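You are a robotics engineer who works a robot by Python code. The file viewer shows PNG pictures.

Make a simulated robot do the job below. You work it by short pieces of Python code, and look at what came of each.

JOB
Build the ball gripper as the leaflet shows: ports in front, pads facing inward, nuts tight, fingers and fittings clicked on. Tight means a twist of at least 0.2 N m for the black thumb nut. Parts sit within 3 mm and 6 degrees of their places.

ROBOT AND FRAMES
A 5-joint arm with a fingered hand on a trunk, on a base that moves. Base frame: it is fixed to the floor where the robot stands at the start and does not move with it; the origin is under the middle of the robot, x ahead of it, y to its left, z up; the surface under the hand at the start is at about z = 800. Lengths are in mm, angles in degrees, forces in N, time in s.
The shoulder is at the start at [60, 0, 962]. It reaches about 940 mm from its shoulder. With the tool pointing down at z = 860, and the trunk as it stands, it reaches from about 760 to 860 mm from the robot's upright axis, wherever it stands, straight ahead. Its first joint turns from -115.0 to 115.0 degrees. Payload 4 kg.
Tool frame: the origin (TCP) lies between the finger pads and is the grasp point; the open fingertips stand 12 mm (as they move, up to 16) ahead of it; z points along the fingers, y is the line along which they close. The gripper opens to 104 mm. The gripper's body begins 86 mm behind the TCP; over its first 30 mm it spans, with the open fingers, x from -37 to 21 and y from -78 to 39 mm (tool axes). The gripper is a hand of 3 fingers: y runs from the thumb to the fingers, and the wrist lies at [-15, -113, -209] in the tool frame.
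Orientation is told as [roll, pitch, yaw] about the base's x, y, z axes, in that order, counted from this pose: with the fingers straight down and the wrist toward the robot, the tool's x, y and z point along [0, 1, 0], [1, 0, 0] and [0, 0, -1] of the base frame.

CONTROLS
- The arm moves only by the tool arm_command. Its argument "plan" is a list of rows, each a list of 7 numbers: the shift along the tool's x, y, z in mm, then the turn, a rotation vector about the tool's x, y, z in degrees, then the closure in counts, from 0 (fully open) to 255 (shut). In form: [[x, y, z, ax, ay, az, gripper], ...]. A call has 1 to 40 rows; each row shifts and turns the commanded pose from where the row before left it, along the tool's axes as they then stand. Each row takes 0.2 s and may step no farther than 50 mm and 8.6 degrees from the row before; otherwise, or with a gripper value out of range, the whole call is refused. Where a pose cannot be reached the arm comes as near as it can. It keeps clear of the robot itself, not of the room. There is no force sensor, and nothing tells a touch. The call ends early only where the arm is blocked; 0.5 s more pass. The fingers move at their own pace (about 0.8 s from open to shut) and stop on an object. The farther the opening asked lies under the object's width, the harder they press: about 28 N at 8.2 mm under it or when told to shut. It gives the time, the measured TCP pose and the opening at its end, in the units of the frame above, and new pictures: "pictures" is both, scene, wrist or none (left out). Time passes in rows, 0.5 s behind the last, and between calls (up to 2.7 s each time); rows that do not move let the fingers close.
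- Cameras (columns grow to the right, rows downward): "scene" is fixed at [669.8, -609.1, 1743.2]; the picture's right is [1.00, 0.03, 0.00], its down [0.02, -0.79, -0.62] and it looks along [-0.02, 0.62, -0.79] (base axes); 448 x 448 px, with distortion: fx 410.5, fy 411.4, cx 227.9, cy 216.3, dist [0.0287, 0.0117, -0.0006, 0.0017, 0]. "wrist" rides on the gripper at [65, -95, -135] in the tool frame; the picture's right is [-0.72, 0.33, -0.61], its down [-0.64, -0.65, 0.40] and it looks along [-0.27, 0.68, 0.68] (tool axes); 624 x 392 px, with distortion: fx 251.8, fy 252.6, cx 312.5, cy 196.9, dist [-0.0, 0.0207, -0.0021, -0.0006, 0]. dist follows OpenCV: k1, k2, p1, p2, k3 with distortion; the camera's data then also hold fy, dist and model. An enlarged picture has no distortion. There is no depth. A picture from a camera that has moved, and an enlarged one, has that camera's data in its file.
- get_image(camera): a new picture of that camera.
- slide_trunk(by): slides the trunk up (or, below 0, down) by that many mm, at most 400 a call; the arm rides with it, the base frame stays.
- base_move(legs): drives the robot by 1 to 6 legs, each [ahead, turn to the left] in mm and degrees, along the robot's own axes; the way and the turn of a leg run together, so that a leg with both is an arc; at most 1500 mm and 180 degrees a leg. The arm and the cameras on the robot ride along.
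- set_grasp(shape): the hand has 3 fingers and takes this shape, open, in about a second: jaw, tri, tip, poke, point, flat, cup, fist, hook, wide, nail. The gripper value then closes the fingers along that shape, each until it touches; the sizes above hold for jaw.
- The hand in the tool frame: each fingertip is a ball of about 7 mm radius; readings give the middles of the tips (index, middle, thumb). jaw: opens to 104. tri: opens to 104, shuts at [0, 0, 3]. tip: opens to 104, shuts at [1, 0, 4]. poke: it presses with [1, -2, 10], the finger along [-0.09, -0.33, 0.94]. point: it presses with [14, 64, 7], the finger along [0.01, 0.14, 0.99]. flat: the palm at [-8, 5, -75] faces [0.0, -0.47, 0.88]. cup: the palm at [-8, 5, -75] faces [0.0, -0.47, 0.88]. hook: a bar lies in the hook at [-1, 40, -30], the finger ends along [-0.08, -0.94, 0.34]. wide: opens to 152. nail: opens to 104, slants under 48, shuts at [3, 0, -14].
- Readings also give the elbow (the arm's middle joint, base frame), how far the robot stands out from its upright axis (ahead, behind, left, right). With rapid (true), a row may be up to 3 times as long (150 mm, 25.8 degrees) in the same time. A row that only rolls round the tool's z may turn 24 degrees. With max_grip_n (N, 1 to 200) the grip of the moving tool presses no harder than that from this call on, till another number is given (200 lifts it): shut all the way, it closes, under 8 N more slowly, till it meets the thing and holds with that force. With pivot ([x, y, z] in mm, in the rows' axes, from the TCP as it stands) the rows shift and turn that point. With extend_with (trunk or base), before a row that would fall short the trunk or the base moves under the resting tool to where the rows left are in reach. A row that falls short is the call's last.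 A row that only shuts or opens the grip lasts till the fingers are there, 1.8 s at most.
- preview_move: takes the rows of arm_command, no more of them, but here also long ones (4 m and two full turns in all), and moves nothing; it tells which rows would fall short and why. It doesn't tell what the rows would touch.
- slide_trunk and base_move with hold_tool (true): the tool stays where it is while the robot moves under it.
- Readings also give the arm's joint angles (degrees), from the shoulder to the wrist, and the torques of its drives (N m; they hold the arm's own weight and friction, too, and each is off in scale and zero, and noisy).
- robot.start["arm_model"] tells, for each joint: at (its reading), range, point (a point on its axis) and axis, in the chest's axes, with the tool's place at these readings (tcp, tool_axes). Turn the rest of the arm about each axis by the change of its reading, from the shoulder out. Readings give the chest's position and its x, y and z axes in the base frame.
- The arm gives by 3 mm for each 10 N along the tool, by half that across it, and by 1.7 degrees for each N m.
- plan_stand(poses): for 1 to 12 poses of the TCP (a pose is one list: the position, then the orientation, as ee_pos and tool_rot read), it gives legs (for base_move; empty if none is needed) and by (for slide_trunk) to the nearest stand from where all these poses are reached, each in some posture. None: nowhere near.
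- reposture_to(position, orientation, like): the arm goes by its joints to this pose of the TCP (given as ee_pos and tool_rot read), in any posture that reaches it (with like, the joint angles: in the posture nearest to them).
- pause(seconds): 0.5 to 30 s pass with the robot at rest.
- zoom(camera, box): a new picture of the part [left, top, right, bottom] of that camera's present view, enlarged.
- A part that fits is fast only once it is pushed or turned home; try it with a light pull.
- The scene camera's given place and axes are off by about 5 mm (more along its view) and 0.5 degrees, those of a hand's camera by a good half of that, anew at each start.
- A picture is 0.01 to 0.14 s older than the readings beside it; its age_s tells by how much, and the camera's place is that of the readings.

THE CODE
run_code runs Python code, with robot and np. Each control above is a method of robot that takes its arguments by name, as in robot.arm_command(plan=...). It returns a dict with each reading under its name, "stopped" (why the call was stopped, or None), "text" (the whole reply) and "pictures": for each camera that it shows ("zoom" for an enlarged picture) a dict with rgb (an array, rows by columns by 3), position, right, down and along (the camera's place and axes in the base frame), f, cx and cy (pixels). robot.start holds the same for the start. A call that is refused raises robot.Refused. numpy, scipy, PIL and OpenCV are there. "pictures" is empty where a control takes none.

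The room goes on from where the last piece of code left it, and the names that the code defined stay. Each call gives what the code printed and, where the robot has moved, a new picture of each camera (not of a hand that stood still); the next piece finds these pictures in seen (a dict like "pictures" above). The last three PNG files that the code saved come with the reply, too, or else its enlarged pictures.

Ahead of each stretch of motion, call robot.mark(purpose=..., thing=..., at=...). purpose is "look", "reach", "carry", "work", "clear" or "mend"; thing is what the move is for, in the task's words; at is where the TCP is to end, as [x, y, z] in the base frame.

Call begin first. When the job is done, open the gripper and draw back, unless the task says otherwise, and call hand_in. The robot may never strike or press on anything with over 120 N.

Request:
begin()

```text
The code runs in /workdir/runs/start0.
clock: 0.0
ee_pos: [462.1, 304.4, 1019.0]
tool_rot: [0.5, 0.0, 34.7]
finger_gap: 103.8
shape: jaw
fingertips: [[5.4, 58.4, 3.2], [-10.7, 59.3, 4.7], [0.1, -59.1, 1.3]]
joint angles: [-35.3, 0.7, 0.0, 107.1, 0.0, 35.3, 0.8]
joint torques: [0.35, -9.25, 0.57, -7.78, 0.04, -0.67, 0.06]
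elbow: [95.7, 21.9, 1299.1]
trunk travel left (down, up): [-475.0, 515.0]
robot x, y, heading: [2.5, 1.1, 0.1]
stands out: [536.0, 286.0, 353.0, 326.0]
chest position: [0.1, 0.6, 962.4]
chest axes: [[1.0, 0.0, 0.0], [0.0, 1.0, -0.0001], [0.0, 0.0001, 1.0]]
at 0 s; pictures: scene, wrist
```

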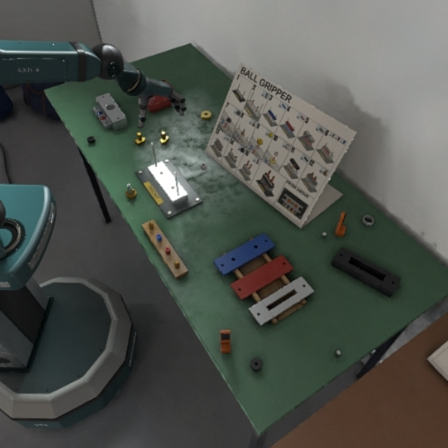

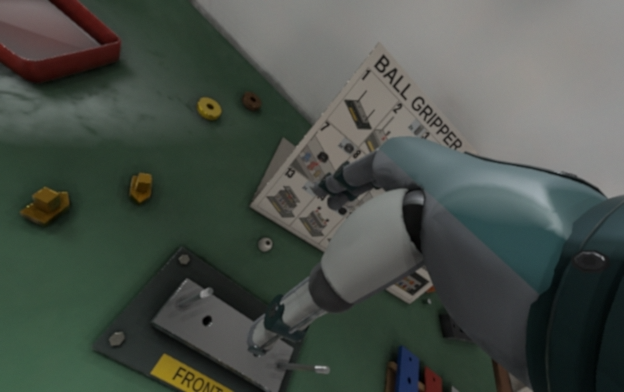

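```python
from PIL import Image
import json
print({k:(v if k not in ('pictures','text') else None) for k,v in robot.start.items()})
def sv(p,name):
    Image.fromarray(np.asarray(p['rgb']).astype(np.uint8)).save(name)
r=robot.zoom(camera='scene',box=[200,55,365,230]); z=r['pictures']['zoom']; print({k:(v if k!='rgb' else v.shape) for k,v in z.items()}); sv(z,'z1.png')
r=robot.zoom(camera='scene',box=[75,80,225,230]); z=r['pictures']['zoom']; sv(z,'z2.png')
r=robot.zoom(camera='scene',box=[200,190,420,390]); z=r['pictures']['zoom']; sv(z,'z3.png')
```

```text
{'stopped': None, 'text': None, 'clock': 0.0, 'ee_pos': [462.1, 304.4, 1019.0], 'tool_rot': [0.5, 0.0, 34.7], 'finger_gap': 103.8, 'shape': 'jaw', 'fingertips': [[5.4, 58.4, 3.2], [-10.7, 59.3, 4.7], [0.1, -59.1, 1.3]], 'joint angles': [-35.3, 0.7, 0.0, 107.1, 0.0, 35.3, 0.8], 'joint torques': [0.35, -9.25, 0.57, -7.78, 0.04, -0.67, 0.06], 'elbow': [95.7, 21.9, 1299.1], 'trunk travel left (down, up)': [-475.0, 515.0], 'robot x, y, heading': [2.5, 1.1, 0.1], 'stands out': [536.0, 286.0, 353.0, 326.0], 'chest position': [0.1, 0.6, 962.4], 'chest axes': [[1.0, 0.0, 0.0], [0.0, 1.0, -0.0001], [0.0, 0.0001, 1.0]], 'pictures': None, 'arm_model': {'at': [-35.34, 0.66, 0.0, 107.07, 0.0, 35.28, 0.79], 'range': [[-112.0, 112.0], [-18.0, 155.0], [0.0, 0.0], [2.0, 147.0], [0.0, 0.0], [-115.0, 115.0], [-172.0, 172.0]], 'point': [[60.0, -0.1, -99.9], [60.0, -0.1, 0.1], [60.9, 0.5, 101.9], [93.7, 23.7, 339.0], [191.1, 92.8, 340.0], [378.5, 225.7, 266.6], [412.8, 250.1, 210.7]], 'axis': [[0.0, 0.0001, -1.0], [-0.5785, 0.8157, 0.0001], [0.0, 0.0, 0.0], [-0.5785, 0.8157, 0.0001], [0.0, 0.0, 0.0], [-0.5785, 0.8157, 0.0001], [0.4909, 0.3482, -0.7986]], 'slides': [False, False, False, False, False, False, False], 'tcp': [462.2, 304.2, 57.5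], 'tool_axes': [[-0.5695, 0.822, 0.0084], [0.822, 0.5695, 0.0], [-0.0048, 0.0069, -1.0]]}}
{'position': array([ 669.8, -609.1, 1743.2]), 'right': array([0.9997, 0.0263, 0.    ]), 'down': array([ 0.0206, -0.7852, -0.6188]), 'along': array([-0.0162,  0.6186, -0.7855]), 'f': 1057.8, 'cx': 84.1, 'cy': 412.6, 'age_s': 0.022, 'rgb': (448, 448, 3)}
at 0 s; pictures: z1.png, z2.png, z3.png
```

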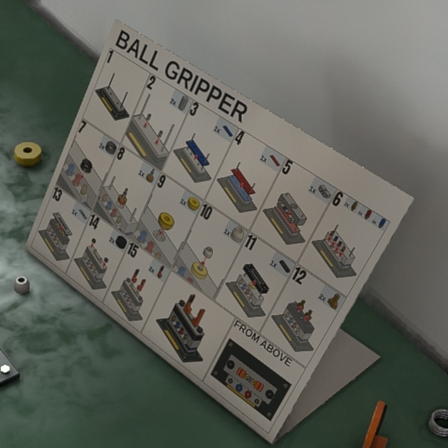

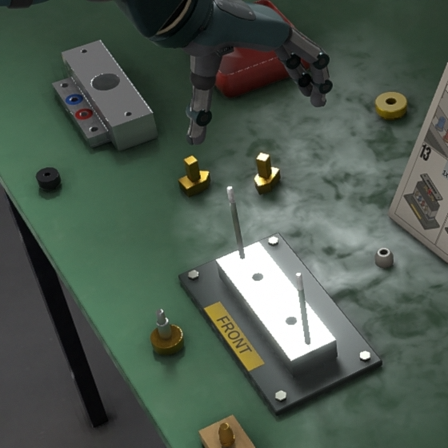

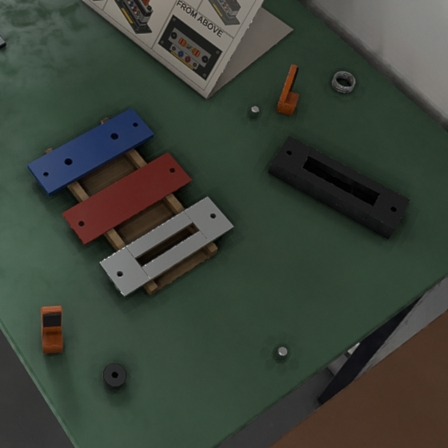

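```python
import cv2
def zoomp(cam,box):
    return robot.zoom(camera=cam,box=[float(b) for b in box])['pictures']['zoom']
def ray(p,u,v):
    d=p['right']*(u-p['cx'])/p['f']+p['down']*(v-p['cy'])/p.get('fy',p['f'])+p['along']
    return d/np.linalg.norm(d)
def proj(p,X):
    X=np.asarray(X,float)-p['position']
    zc=X@p['along']
    return np.stack([p['cx']+p['f']*(X@p['right'])/zc,p['cy']+p.get('fy',p['f'])*(X@p['down'])/zc],-1)
def onz(p,u,v,z):
    d=ray(p,u,v); return p['position']+d*(z-p['position'][2])/d[2]
tiles=[]
for y in range(55,230,50):
    for x in range(198,360,50):
        tiles.append(zoomp('scene',[x,y,x+70,y+70]))
print({k:(v if k!='rgb' else v.shape) for k,v in tiles[0].items()})
print({k:(v if k!='rgb' else v.shape) for k,v in robot.start['pictures']['scene'].items()})
zl=zoomp('scene',[200,55,365,230])
# leaflet corners in zl
c=np.array([[115,20],[413,198],[274,443],[27,250]],float)
W,H=2400,1700
Hm=cv2.getPerspectiveTransform(np.float32([[0,0],[W,0],[W,H],[0,H]]),np.float32(c))
uu,vv=np.meshgrid(np.arange(W),np.arange(H))
q=np.stack([uu,vv,np.ones_like(uu)],-1)@Hm.T; q=q[...,:2]/q[...,2:]
D=zl['right']*((q[...,0:1]-zl['cx'])/zl['f'])+zl['down']*((q[...,1:2]-zl['cy'])/zl['f'])+zl['along']
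def mosaic(tiles,X):
    acc=np.zeros(X.shape[:2]+(3,));w=np.zeros(X.shape[:2])
    for t in tiles:
        uv=proj(t,X).astype(np.float32)
        h_,w_=t['rgb'].shape[:2]
        ww=np.clip(np.minimum(np.minimum(uv[...,0],w_-1-uv[...,0]),np.minimum(uv[...,1],h_-1-uv[...,1])),0,None)
        im=cv2.remap(np.asarray(t['rgb']),uv[...,0],uv[...,1],cv2.INTER_CUBIC)
        acc+=im*ww[...,None]; w+=ww
    return (acc/np.maximum(w,1e-6)[...,None]).clip(0,255).astype(np.uint8)
leaf=mosaic(tiles,zl['position']+D*1000)
leaf=np.clip(leaf*1.5,0,255).astype(np.uint8)
Image.fromarray(leaf[150:1200,:1250]).save('l1.png')
Image.fromarray(leaf[150:1200,1150:]).save('l2.png')
Image.fromarray(leaf[1100:,:]).save('l3.png')
```

```text
{'position': array([ 669.8, -609.1, 1743.2]), 'right': array([0.9997, 0.0263, 0.    ]), 'down': array([ 0.0206, -0.7852, -0.6188]), 'along': array([-0.0162,  0.6186, -0.7855]), 'f': 2633.3, 'cx': 191.6, 'cy': 1029.1, 'age_s': 0.022, 'rgb': (448, 448, 3)}
{'position': array([ 669.8, -609.1, 1743.2]), 'right': array([0.9997, 0.0263, 0.    ]), 'down': array([ 0.0206, -0.7852, -0.6188]), 'along': array([-0.0162,  0.6186, -0.7855]), 'f': 410.5, 'cx': 227.9, 'cy': 216.3, 'fy': 411.4, 'dist': array([ 0.0287,  0.0117, -0.0006,  0.0017,  0.    ]), 'model': 'radial', 'age_s': 0.022, 'rgb': (448, 448, 3)}
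at 0 s; pictures: l1.png, l2.png
```

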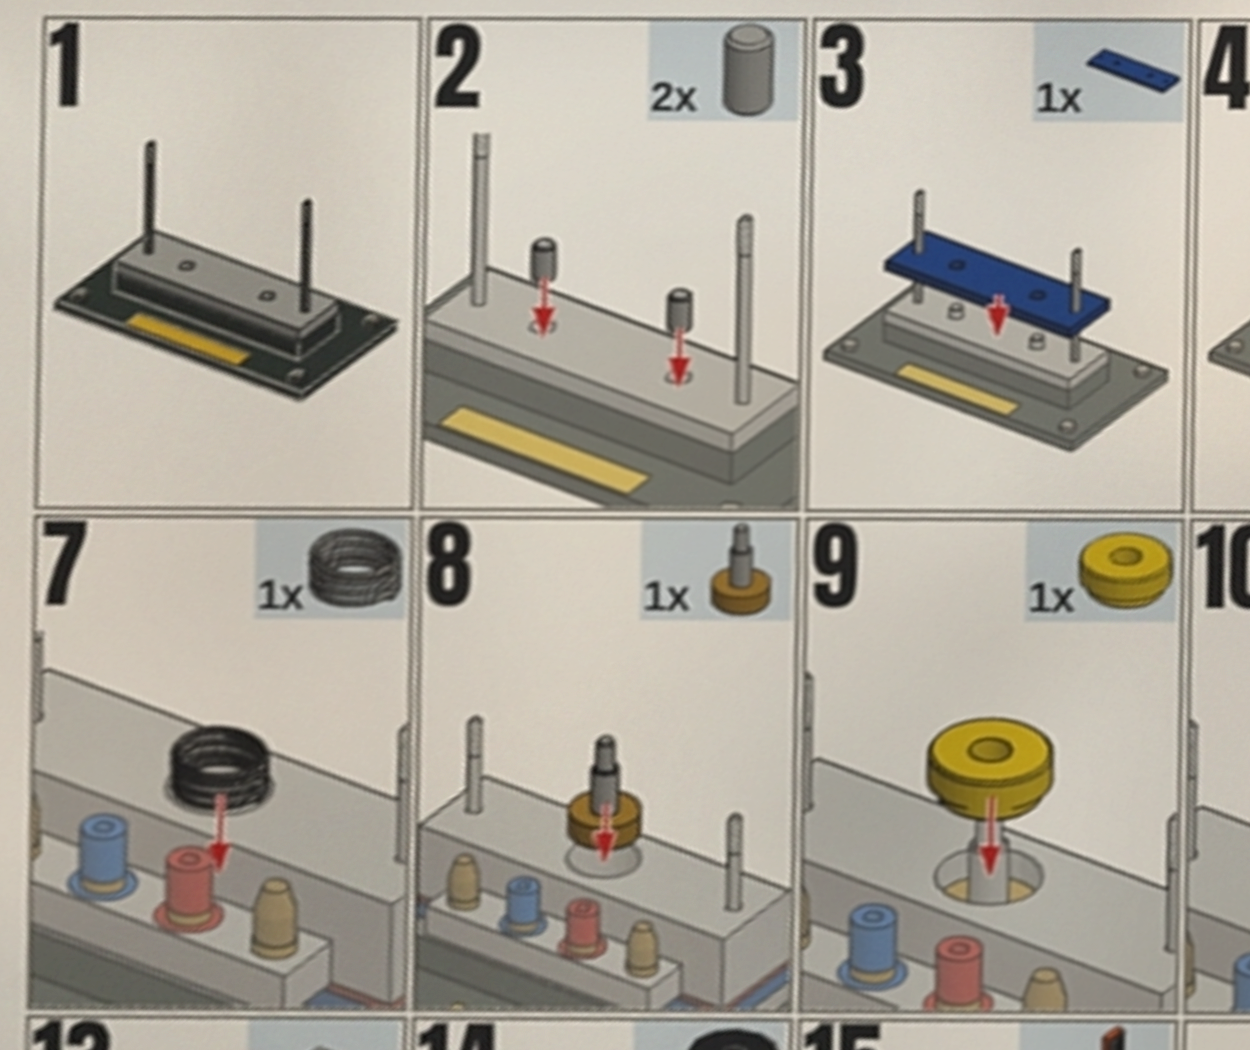

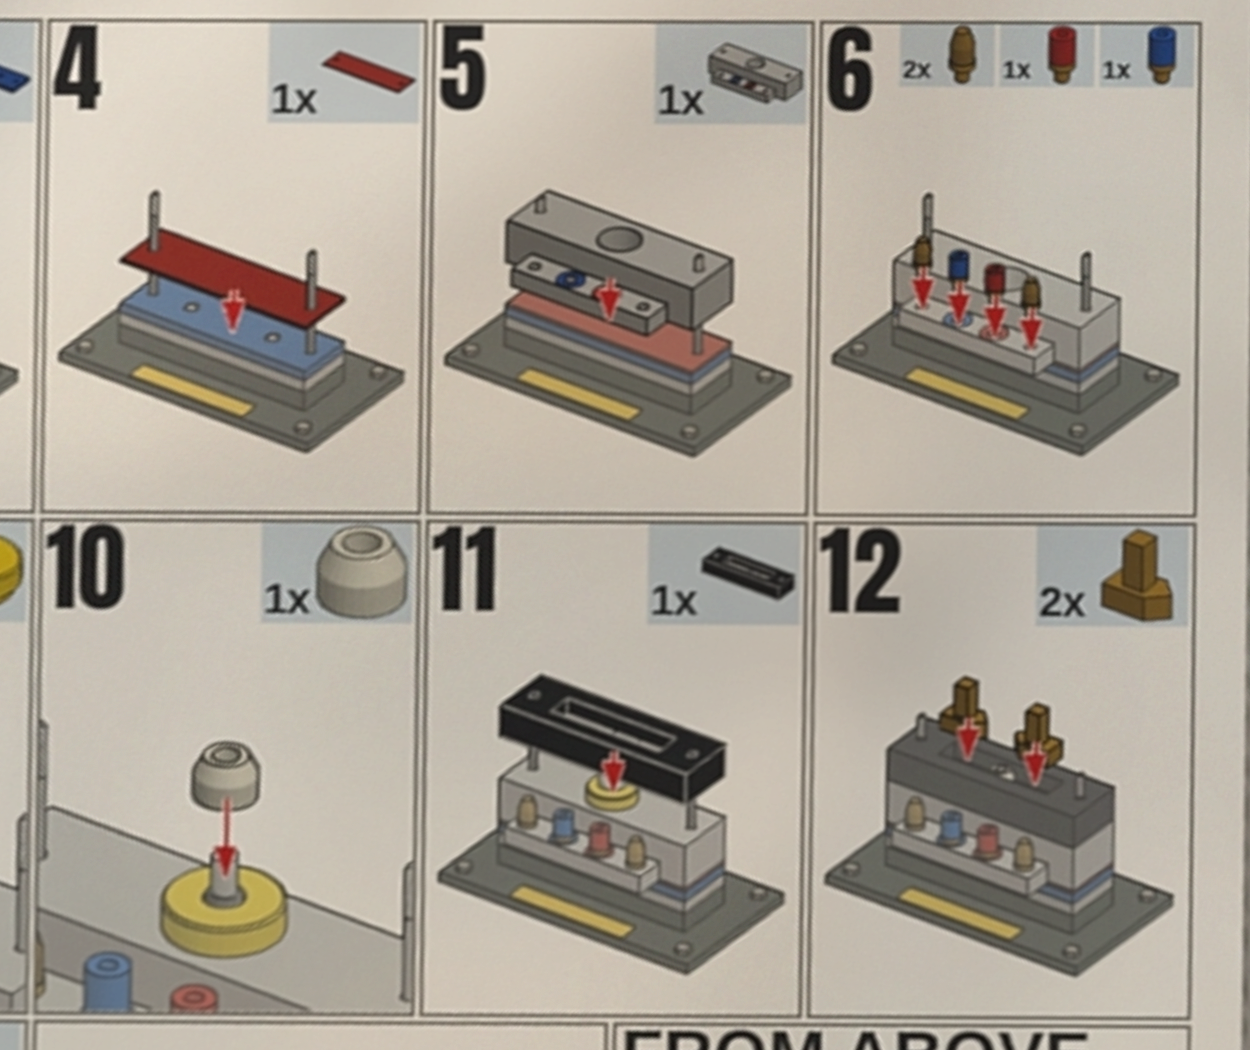

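```python
Image.fromarray(cv2.resize(leaf[1150:,:1200],None,fx=1.3,fy=1.3,interpolation=cv2.INTER_CUBIC)).save('l3.png')
Image.fromarray(cv2.resize(leaf[1150:,1150:],None,fx=1.3,fy=1.3,interpolation=cv2.INTER_CUBIC)).save('l4.png')
```

```text
at 0 s; pictures: l3.png, l4.png
```

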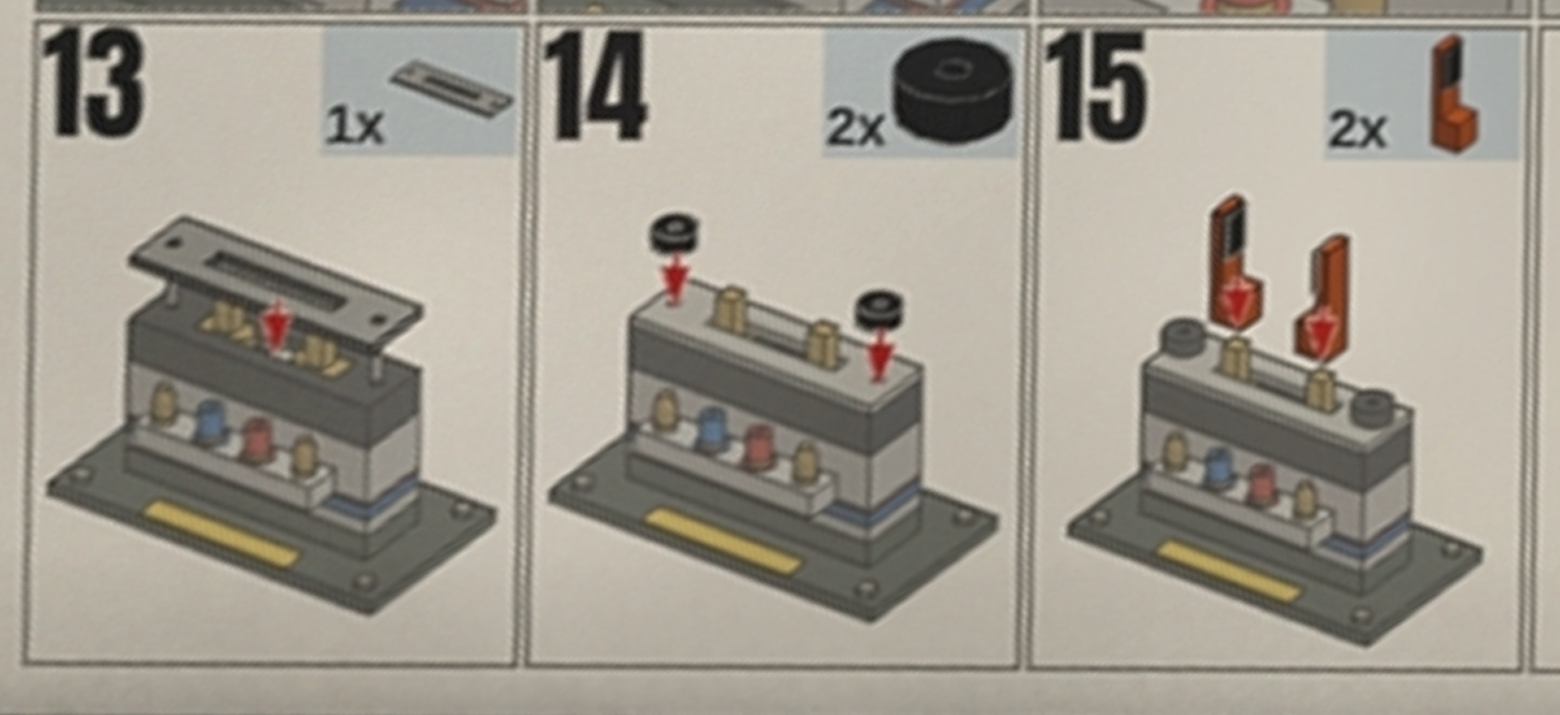

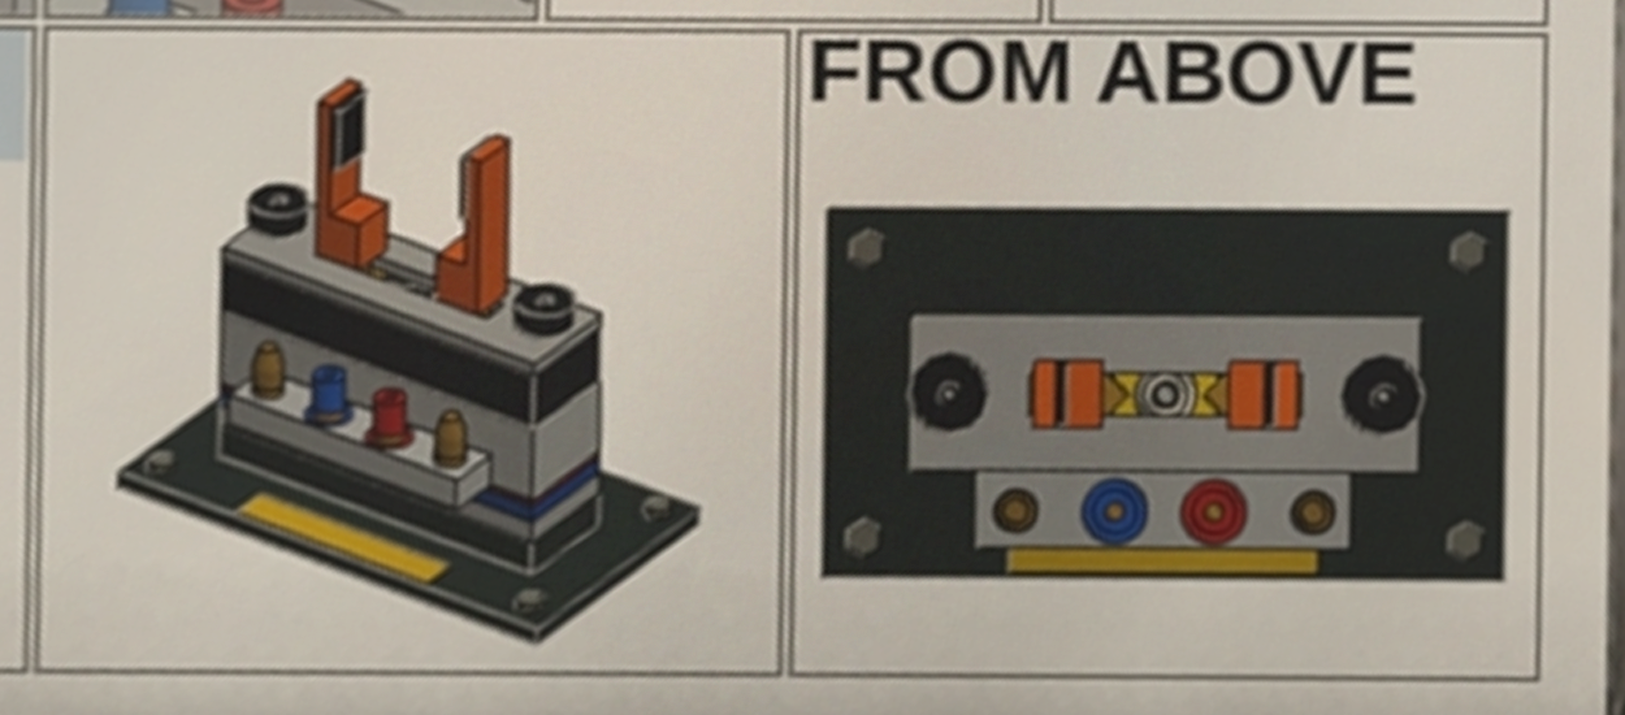

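```python
import os
print(os.cpu_count())
T0=[]
for y in range(40,420,58):
    for x in range(40,420,58):
        # skip tiles off the table
        if x+72 < 45+(y-90)*215/342-10: continue
        if y+72 < 45+(x-190)*0.85: continue
        T0.append(zoomp('scene',[x,y,min(x+72,448),min(y+72,448)]))
print(len(T0))
def ortho(tiles,x0,x1,y0,y1,z,s=2.0):
    xs=np.arange(x0,x1,1/s); ys=np.arange(y1,y0,-1/s)
    X,Y=np.meshgrid(xs,ys)
    return mosaic(tiles,np.stack([X,Y,np.full_like(X,z)],-1))
def grid(im,x0,y1,s,step=50,gain=1.0):
    im=np.clip(im*gain,0,255).astype(np.uint8).copy()
    h,w=im.shape[:2]
    for x in range(int(np.ceil(x0/step))*step,int(x0+w/s),step):
        u=int(round((x-x0)*s)); cv2.line(im,(u,0),(u,8),(255,255,0),1); cv2.putText(im,str(x),(u+2,20),0,0.45,(255,255,0),1)
        for y in range(int(np.floor(y1/step))*step,int(y1-h/s),-step):
            v=int(round((y1-y)*s)); cv2.drawMarker(im,(u,v),(255,255,0),cv2.MARKER_CROSS,6,1)
    for y in range(int(np.floor(y1/step))*step,int(y1-h/s),-step):
        v=int(round((y1-y)*s)); cv2.putText(im,str(y),(2,v-2),0,0.45,(255,255,0),1)
    return im
o=ortho(T0,0,1250,-480,900,800,1.0)
Image.fromarray(grid(o,0,900,1.0,100,1.5)).save('o.png')
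```

```text
2
39
at 0 s; pictures: o.png
```

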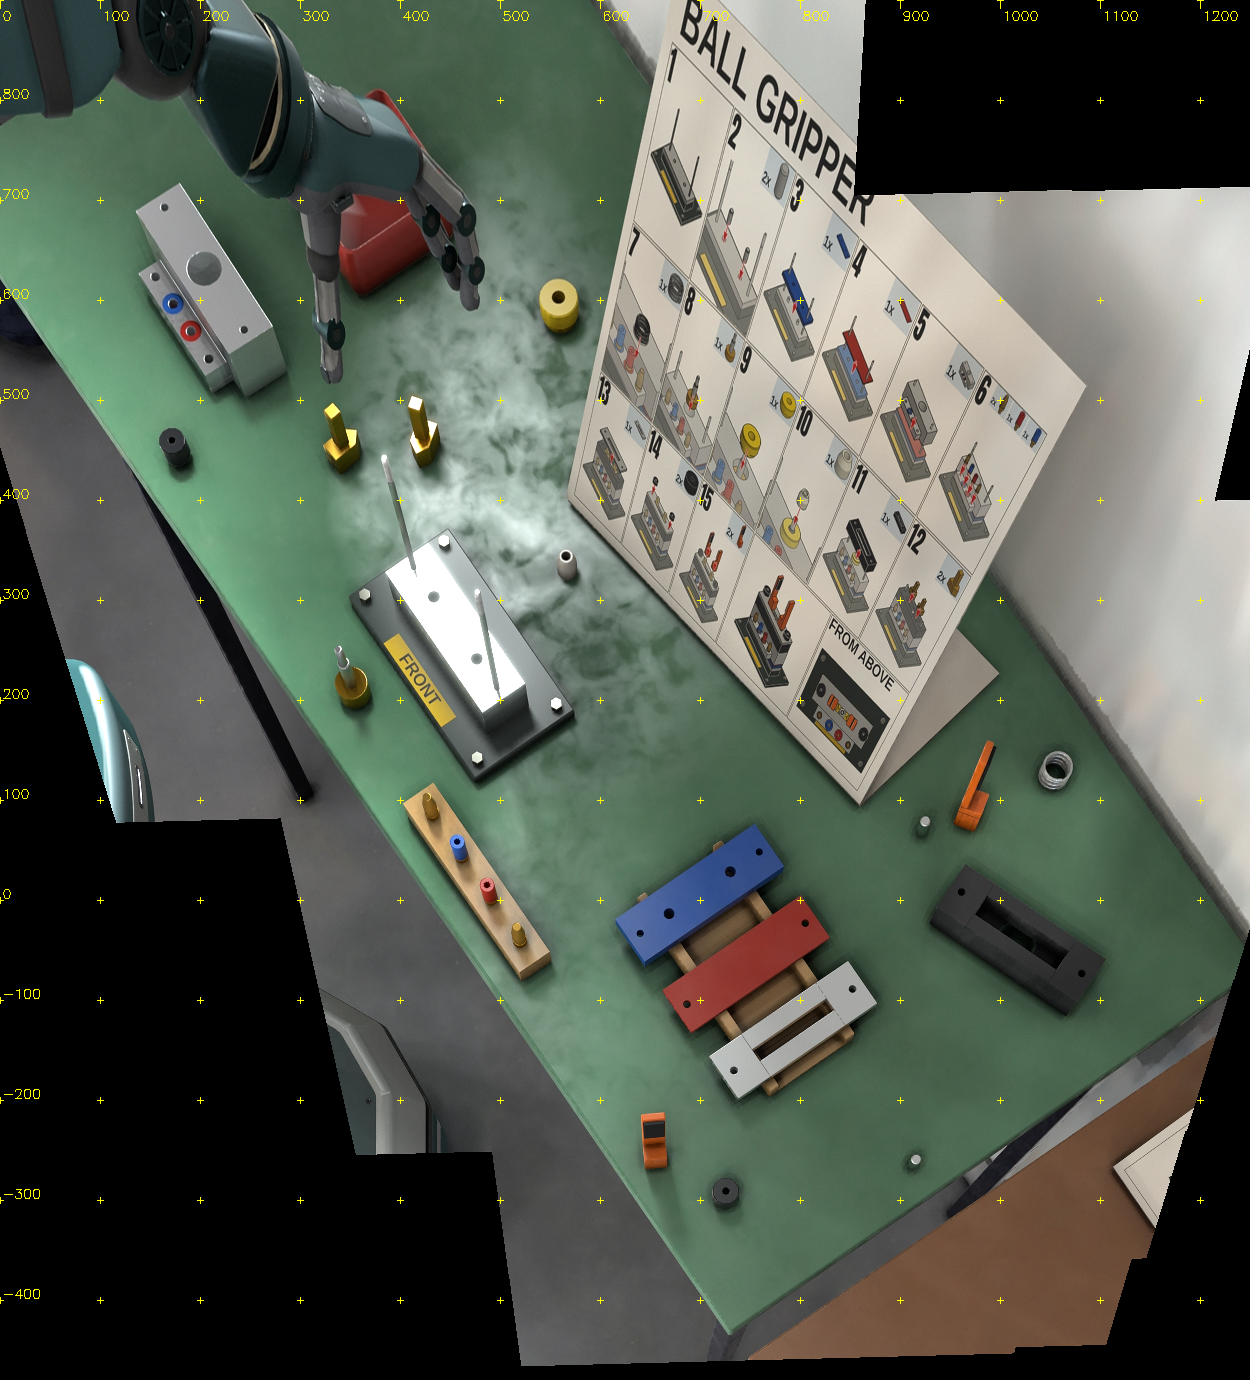

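```python
S0=robot.start['pictures']['scene']; W0=robot.start['pictures']['wrist']
def projd(p,X):
    X=np.atleast_2d(np.asarray(X,float))-p['position']
    zc=X@p['along']; x=(X@p['right'])/zc; y=(X@p['down'])/zc
    if 'dist' in p and p['dist'] is not None:
        k1,k2,p1,p2,k3=p['dist']; r2=x*x+y*y; a=1+k1*r2+k2*r2*r2+k3*r2**3
        x,y=x*a+2*p1*x*y+p2*(r2+2*x*x), y*a+p1*(r2+2*y*y)+2*p2*x*y
    return np.stack([p['cx']+p['f']*x,p['cy']+p.get('fy',p['f'])*y],-1)
def crop(tiles,X,half=35,n=300):
    # virtual upright view centred on X
    c=tiles[0]['position']; a=np.array(X,float)-c; L=np.linalg.norm(a); a/=L
    r=np.cross(a,[0,0,1.]); r/=np.linalg.norm(r); d=np.cross(a,r)
    g=(np.arange(n)-(n-1)/2)*2*half/n; U,V=np.meshgrid(g,g)
    P=np.array(X,float)+U[...,None]*r+V[...,None]*d
    return dict(rgb=mosaic(tiles,P),position=c,right=r,down=d,along=a,f=L*n/(2*half),cx=(n-1)/2,cy=(n-1)/2)
def gam(im,g=0.7): return (255*(np.asarray(im)/255.)**g).astype(np.uint8)
def sheet(ims,cols,labels=None):
    h=max(i.shape[0] for i in ims); w=max(i.shape[1] for i in ims)
    out=np.zeros((h*int(np.ceil(len(ims)/cols)),w*cols,3),np.uint8)
    for k,i in enumerate(ims):
        i=np.ascontiguousarray(i)
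        if labels: cv2.putText(i,str(labels[k]),(3,14),0,0.5,(255,255,0),1)
        out[(k//cols)*h:(k//cols)*h+i.shape[0],(k%cols)*w:(k%cols)*w+i.shape[1]]=i
    return out
pts=dict(dowA=(924,73,800),dowB=(915,-263,800),spring=(1055,128,800),fingA=(975,115,800),fingB=(654,-240,800),nutA=(725,-293,800),nutB=(175,452,800),cap=(559,595,800),cone=(567,336,800),piston=(350,222,800),jawA=(340,460,800),jawB=(422,467,800),sil1=(431,94,800),blue=(459,50,800),red=(489,8,800),sil2=(519,-35,800))
C0={k:crop(T0,v,40,320) for k,v in pts.items()}
Image.fromarray(sheet([gam(c['rgb']) for c in C0.values()],4,list(C0))).save('a.png')
C1=[crop(T0,v,115,640) for v in [(460,270,800),(210,610,800),(1018,-40,800),(745,-50,800)]]
Image.fromarray(sheet([gam(c['rgb']) for c in C1],2)).save('b.png')
```

```text
at 0 s; pictures: a.png, b.png
```

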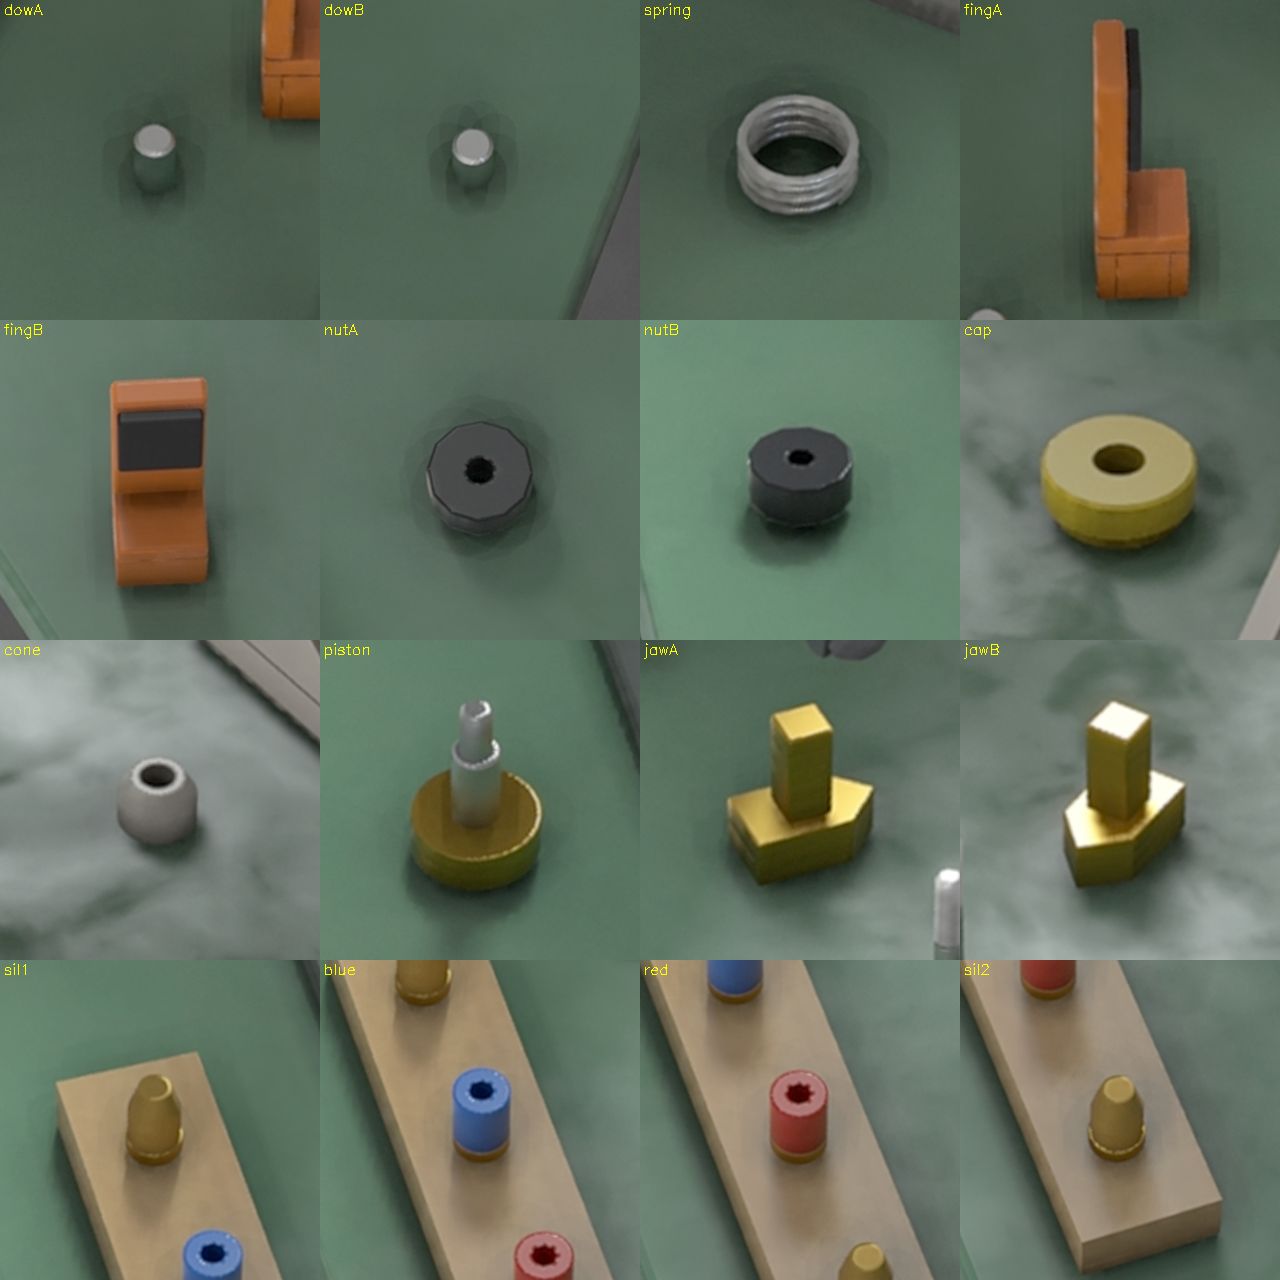

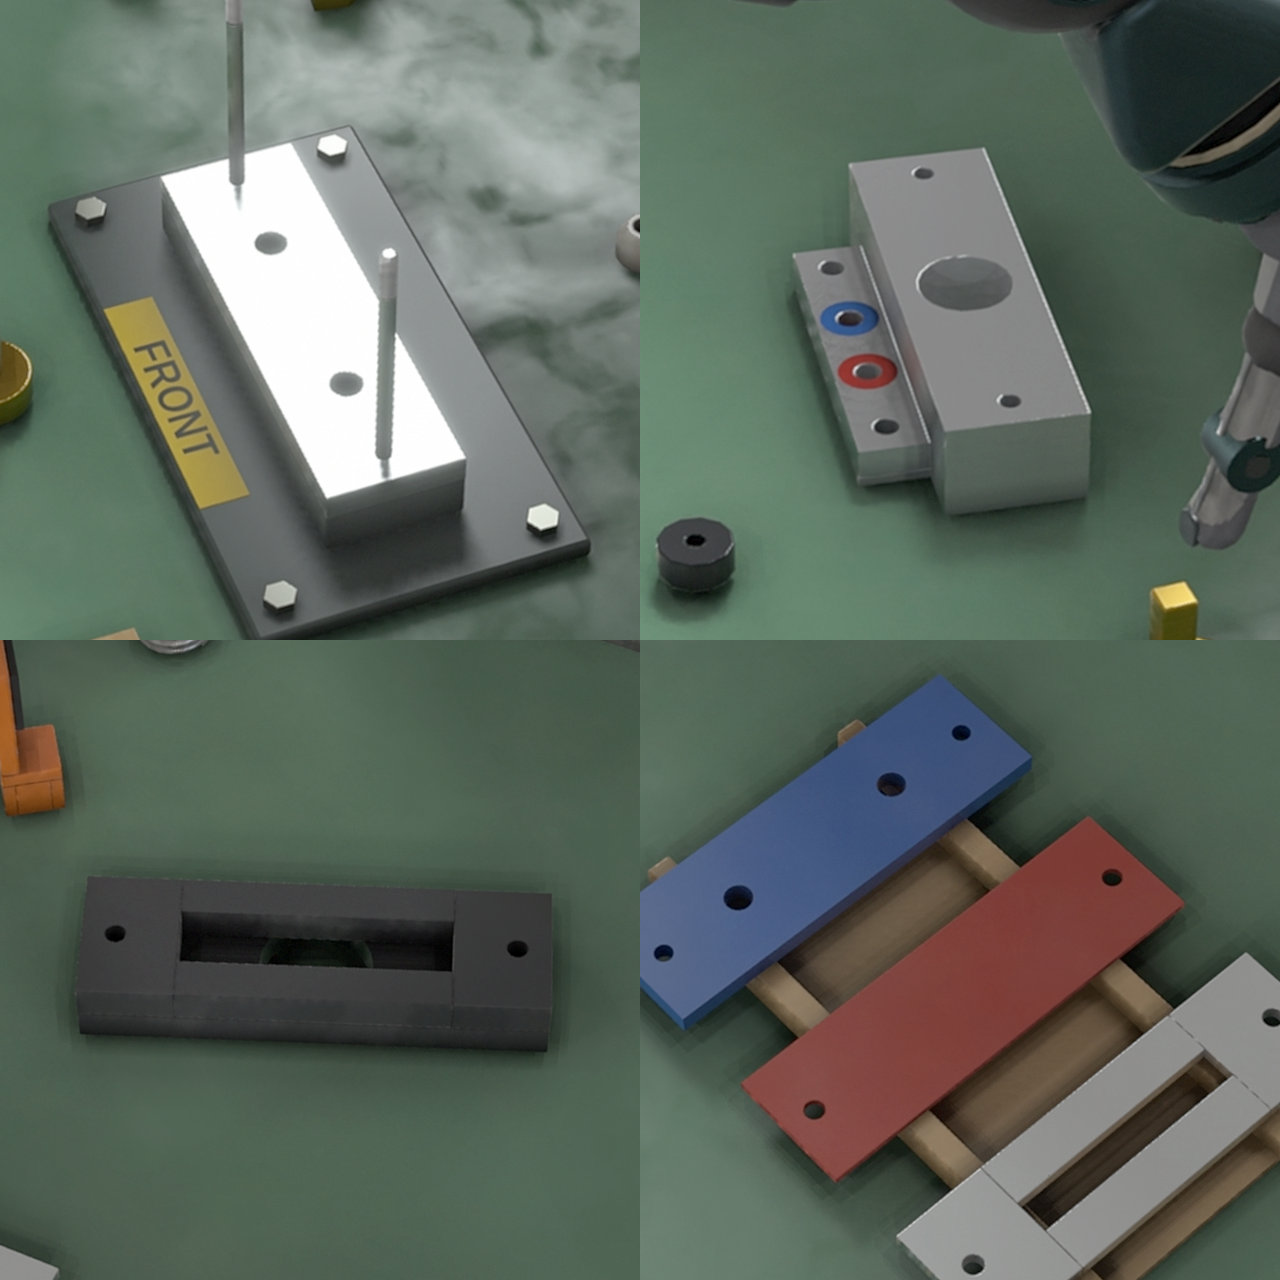

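```python
z=zoomp('wrist',[90,230,340,392]); print(z['rgb'].shape,z['f']); 
def wtiles(box,w=104,h=65):
    out=[]
    x0,y0,x1,y1=box
    nx=max(1,int(np.ceil((x1-x0-10)/(w-10)))); ny=max(1,int(np.ceil((y1-y0-10)/(h-10))))
    for y in np.linspace(y0,max(y0,y1-h),ny):
        for x in np.linspace(x0,max(x0,x1-w),nx):
            x=min(max(x,0),624-w); y_=min(max(y,0),392-h)
            out.append(zoomp('wrist',[x,y_,x+w,y_+h]))
    return out
TW0=wtiles([0,60,400,392])
print(len(TW0))
def vcam(tiles,p,box,s):
    x0,y0,x1,y1=box
    W=int((x1-x0)*s);H=int((y1-y0)*s)
    q=dict(position=p['position'],right=p['right'],down=p['down'],along=p['along'],f=p['f']*s,cx=(p['cx']-x0)*s,cy=(p['cy']-y0)*s)
    U,V=np.meshgrid(np.arange(W),np.arange(H))
    P=q['position']+1000*(q['along']+q['right']*((U-q['cx'])/q['f'])[...,None]+q['down']*((V-q['cy'])/q['f'])[...,None])
    q['rgb']=mosaic(tiles,P); return q
V0=vcam(TW0,W0,[0,70,390,392],3.5)
Image.fromarray(gam(V0['rgb'])).save('a.png')
```

```text
(388, 624, 3) 607.5
30
at 0 s; pictures: a.png
```

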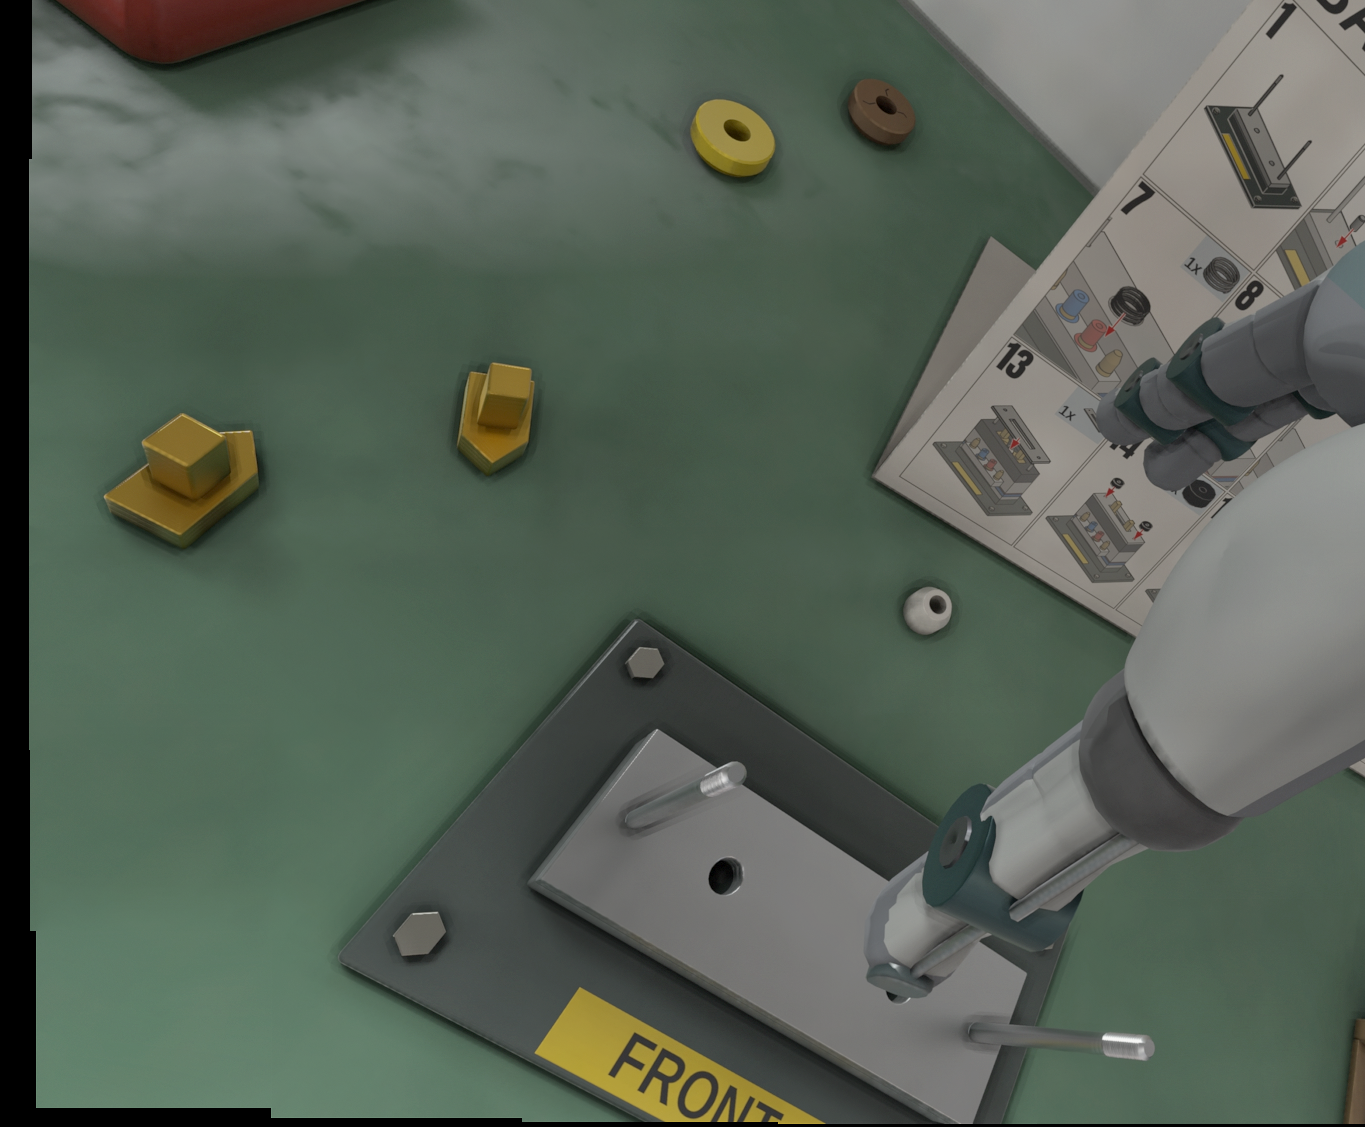

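```python
from scipy.spatial.transform import Rotation as Rot, Slerp
from scipy.optimize import least_squares
np.set_printoptions(precision=2,suppress=True,linewidth=160)
AM=robot.start['arm_model']
R0=np.array([[0,1,0],[1,0,0],[0,0,-1.]]).T
def rpy2R(r): return Rot.from_euler('xyz',r,degrees=True).as_matrix()@R0
def R2rpy(R): return Rot.from_matrix(R@R0.T).as_euler('xyz',degrees=True)
def rv(v): return Rot.from_rotvec(np.radians(np.asarray(v,float))).as_matrix()
def Rz(a): return rv([0,0,a])
def orth(M):
    u,s,vt=np.linalg.svd(M); return u@vt
JI=[0,1,3,5,6]
q0=np.array(AM['at'])[JI]; JP=np.array(AM['point'])[JI]; JA=np.array(AM['axis'])[JI]; JA/=np.linalg.norm(JA,axis=1)[:,None]
QL=np.array(AM['range'])[JI]
Pt0=np.array(AM['tcp']); Rt0=orth(np.array(AM['tool_axes']).T)
def fk_chest(q,allp=False):
    R=np.eye(3); t=np.zeros(3); ps=[]
    for i in range(5):
        ps.append(R@JP[i]+t)
        Ri=rv(JA[i]*(q[i]-q0[i])); t=t+R@(JP[i]-Ri@JP[i]); R=R@Ri
    if allp: return R@Pt0+t,R@Rt0,np.array(ps)
    return R@Pt0+t,R@Rt0
print(rpy2R(robot.start['tool_rot']).T, Rt0.T)
print('roll axis in tool',Rt0.T@JA[4],'J7 pt',Rt0.T@(JP[4]-Pt0),'J6 pt',Rt0.T@(JP[3]-Pt0))
p,R,ps=fk_chest([0,0,0,0,0],True); print(p,R.T,ps)
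p,R,ps=fk_chest([0,0,90,53,0],True); print(p,R.T,ps)
for row in ([0,0,0,0,0,2,0],[0,0,0,0,0,5,0],[0,0,0,0,0,20,0],[0,0,150,0,0,0,0],[0,250,150,0,0,0,0],[0,-150,150,0,0,0,0]):
    r=robot.preview_move(plan=[row]); print(row,r['text'])
print(r.keys())
```

```text
[[-0.57  0.82  0.01]
 [ 0.82  0.57  0.  ]
 [-0.    0.01 -1.  ]] [[-0.57  0.82  0.01]
 [ 0.82  0.57 -0.  ]
 [-0.    0.01 -1.  ]]
roll axis in tool [-0.   0.6  0.8] J7 pt [ -15.05  -71.42 -153.33] J6 pt [ -15.1  -113.51 -209.23]
[ 95.26  14.86 929.5 ] [[-0.   1.   0. ]
 [-0.8 -0.   0.6]
 [ 0.6 -0.   0.8]] [[ 60.    -0.1  -99.9 ]
 [ 60.01  -0.1    0.1 ]
 [ 97.38  -0.19 339.45]
 [ 60.03  -0.22 694.08]
 [ 60.04  -0.18 764.06]]
[565.54  14.98 167.59] [[-0.  1.  0.]
 [ 1.  0.  0.]
 [ 0.  0. -1.]] [[ 60.    -0.1  -99.9 ]
 [ 60.01  -0.1    0.1 ]
 [ 97.38  -0.19 339.45]
 [452.    -0.16 376.8 ]
 [494.1   -0.09 320.91]]
[0, 0, 0, 0, 0, 2, 0] every row is in reach
fingertips at the last pose, as now bent (base frame): [[508.0, 341.0, 1016.0], [518.0, 327.0, 1015.0], [413.0, 272.0, 1017.0]]
[0, 0, 0, 0, 0, 5, 0] would fall short: row 1 (row 1: the arm can't take that pose from this posture; short by 2.0 mm and 3.0 degrees; no clear posture reaches the last pose from here; it does with the base -100.0 mm ahead and 0.0 to the left; it does with the tool turned by [-15.0, 26.0, 0.0] degrees about the base axes; with extend_with the robot looks for a place from which the rows are in reach)
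fingertips at the last pose, as now bent (base frame): [[510.0, 338.0, 1016.0], [519.0, 324.0, 1015.0], [411.0, 275.0, 1017.0]]
[0, 0, 0, 0, 0, 20, 0] would fall short: row 1 (row 1: the arm can't take that pose from this posture; short by 1.0 mm and 19.0 degrees; no clear posture reaches the last pose from here; it does with the tool turned by [8.0, 13.0, 0.0] degrees about the base axes; with extend_with the robot looks for a place from which the rows are in reach)
fingertips at the last pose, as now bent (base frame): [[517.0, 325.0, 1016.0], [522.0, 309.0, 1015.0], [405.0, 289.0, 1018.0]]
[0, 0, 150, 0, 0, 0, 0] every row is in reach
fingertips at the last pose, as now bent (base frame): [[506.0, 343.0, 866.0], [516.0, 330.0, 865.0], [413.0, 272.0, 867.0]]
[0, 250, 150, 0, 0, 0, 0] every row is in reach
fingertips at the last pose, as now bent (base frame): [[711.0, 486.0, 866.0], [722.0, 472.0, 865.0], [618.0, 414.0, 867.0]]
[0, -150, 150, 0, 0, 0, 0] would fall short: row 1 (row 1: joint 3 at its end (1 is at the shoulder); short by 5.0 mm and 0.0 degrees; the last pose is in reach with the trunk moved by 250.0 mm; with extend_with the robot looks for a place from which the rows are in reach)
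fingertips at the last pose, as now bent (base frame): [[382.0, 258.0, 867.0], [393.0, 244.0, 865.0], [290.0, 186.0, 867.0]]
dict_keys(['stopped', 'text', 'would fall short', 'fingertips at the last pose, as now bent (base frame)', 'pictures'])
at 0 s; pictures: scene, wrist
```

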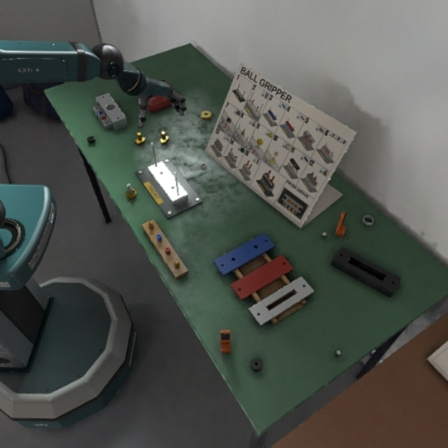

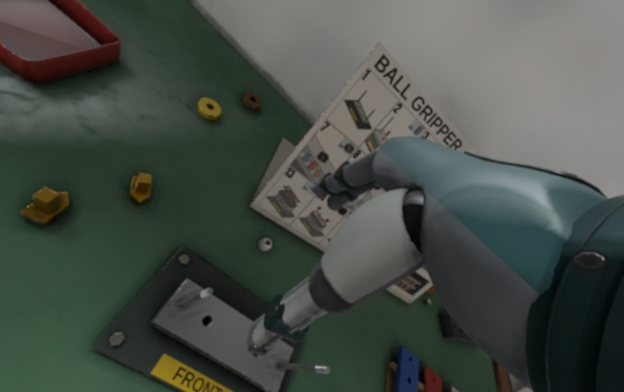

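```python
c=crop(T0,[462,304,1060],130,800)
tips=np.array(robot.start['ee_pos'])+np.array(robot.start['fingertips'])@rpy2R(robot.start['tool_rot']).T
im=gam(c['rgb']).copy()
for uv in proj(c,tips): cv2.circle(im,(int(uv[0]),int(uv[1])),int(7*800/260),(255,255,0),1)
Image.fromarray(im).save('a.png')
z=zoomp('scene',[0,150,290,448]); Image.fromarray(cv2.resize(gam(z['rgb']),None,fx=1.8,fy=1.8)).save('b.png')
```

```text
at 0 s; pictures: a.png, b.png
```

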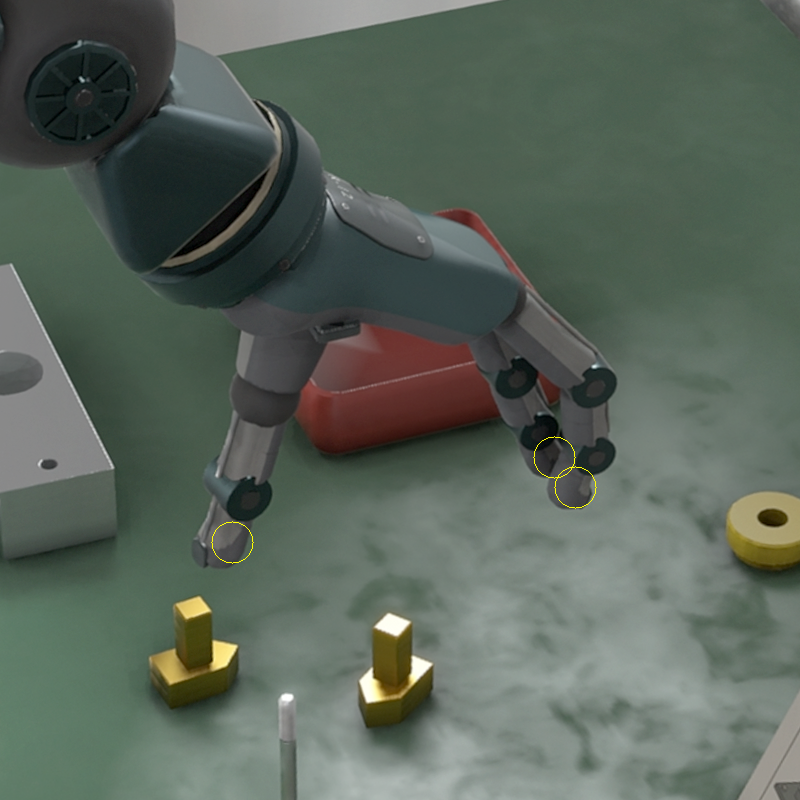

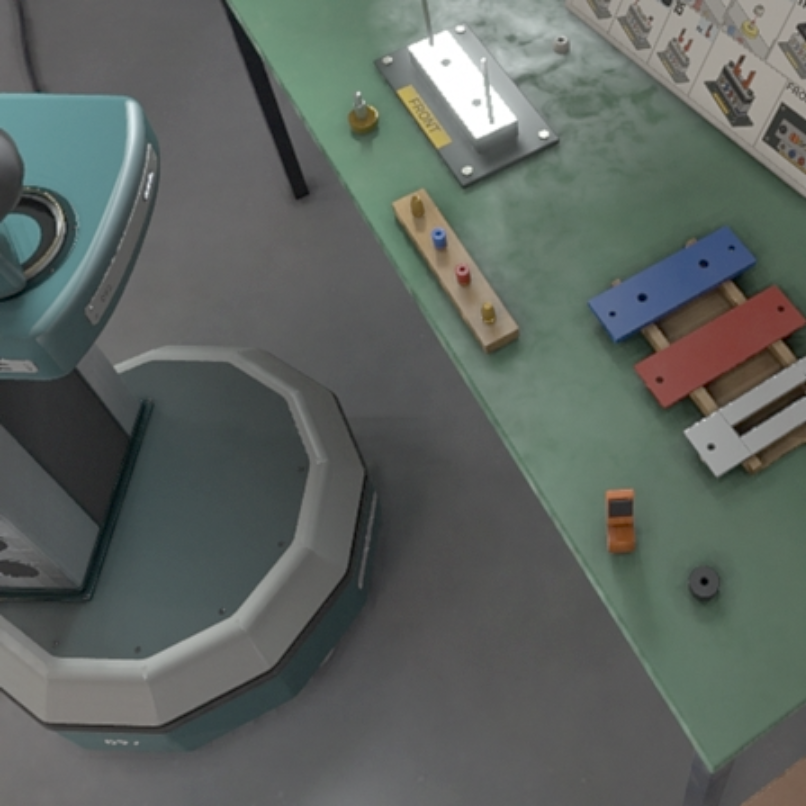

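```python
def tri(obs):
    A=np.zeros((3,3));b=np.zeros(3);L=[]
    for p,uv in obs:
        d=ray(p,*uv);M=np.eye(3)-np.outer(d,d);A+=M;b+=M@p['position'];L.append((M,p['position']))
    X=np.linalg.solve(A,b)
    return X,[np.linalg.norm(M@(X-c)) for M,c in L]
B=C1[0]
prs=dict(boltBL=((645,662),B,(332,146)),boltFL=((420,933),B,(91,209)),dowL=((726,875),B,(270,243)),studLb=((636,820),B,(237,182)),studRb=((980,1032),B,(384,456)),studRt=((1146,1047),B,(388,254)),cBL=((657,730),B,(294,143)),cFL=((531,883),B,(163,178)),cBR=((1026,972),B,(464,459)),
 cap=((737,130),C0['cap'],(159,139)),cone=((937,604),C0['cone'],(157,135)),jawA=((185,442),C0['jawA'],(161,82)),jawB=((508,382),C0['jawB'],(159,81)),baseBL=((637,619),B,(351,126)),baseFL=((341,960),B,(50,206)))
TP={}
for k,(a,cam,b) in prs.items():
    X,e=tri([(V0,a),(cam,b)]);TP[k]=X;print(k,X,np.round(e,2))
for a,b in (('studLb','studRb'),('cBL','cFL'),('cBL','cBR'),('boltBL','boltFL'),('baseBL','baseFL'),('studLb','dowL')):
    d=TP[b]-TP[a];print(a,b,np.linalg.norm(d).round(2),np.degrees(np.arctan2(d[1],d[0])).round(2))
```

```text
boltBL [447.35 351.7  808.97] [2.21 2.21]
boltFL [369.17 298.67 807.99] [2.21 2.21]
dowL [442.92 274.46 831.55] [2.09 2.09]
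studLb [423.79 302.22 831.18] [2.13 2.13]
studRb [504.27 185.16 831.62] [1.86 1.86]
studRt [503.09 186.8  925.52] [0.97 0.97]
cBL [438.3  326.26 831.38] [1.35 1.35]
cFL [395.47 298.99 829.13] [0.59 0.59]
cBR [530.34 190.91 830.7 ] [1.72 1.72]
cap [560.76 583.61 817.78] [2.06 2.06]
cone [567.71 334.24 811.89] [1.56 1.56]
jawA [347.6  445.03 839.56] [2.58 2.58]
jawB [426.85 452.44 839.66] [1.94 1.94]
baseBL [450.75 368.35 804.81] [2.19 2.19]
baseFL [352.33 301.16 803.15] [2.02 2.02]
studLb studRb 142.06 -55.49
cBL cFL 50.83 -147.52
cBL cBR 163.68 -55.78
boltBL boltFL 94.47 -145.85
baseBL baseFL 119.18 -145.68
studLb dowL 33.72 -55.44
at 0 s; pictures: none, as the robot has not moved
```

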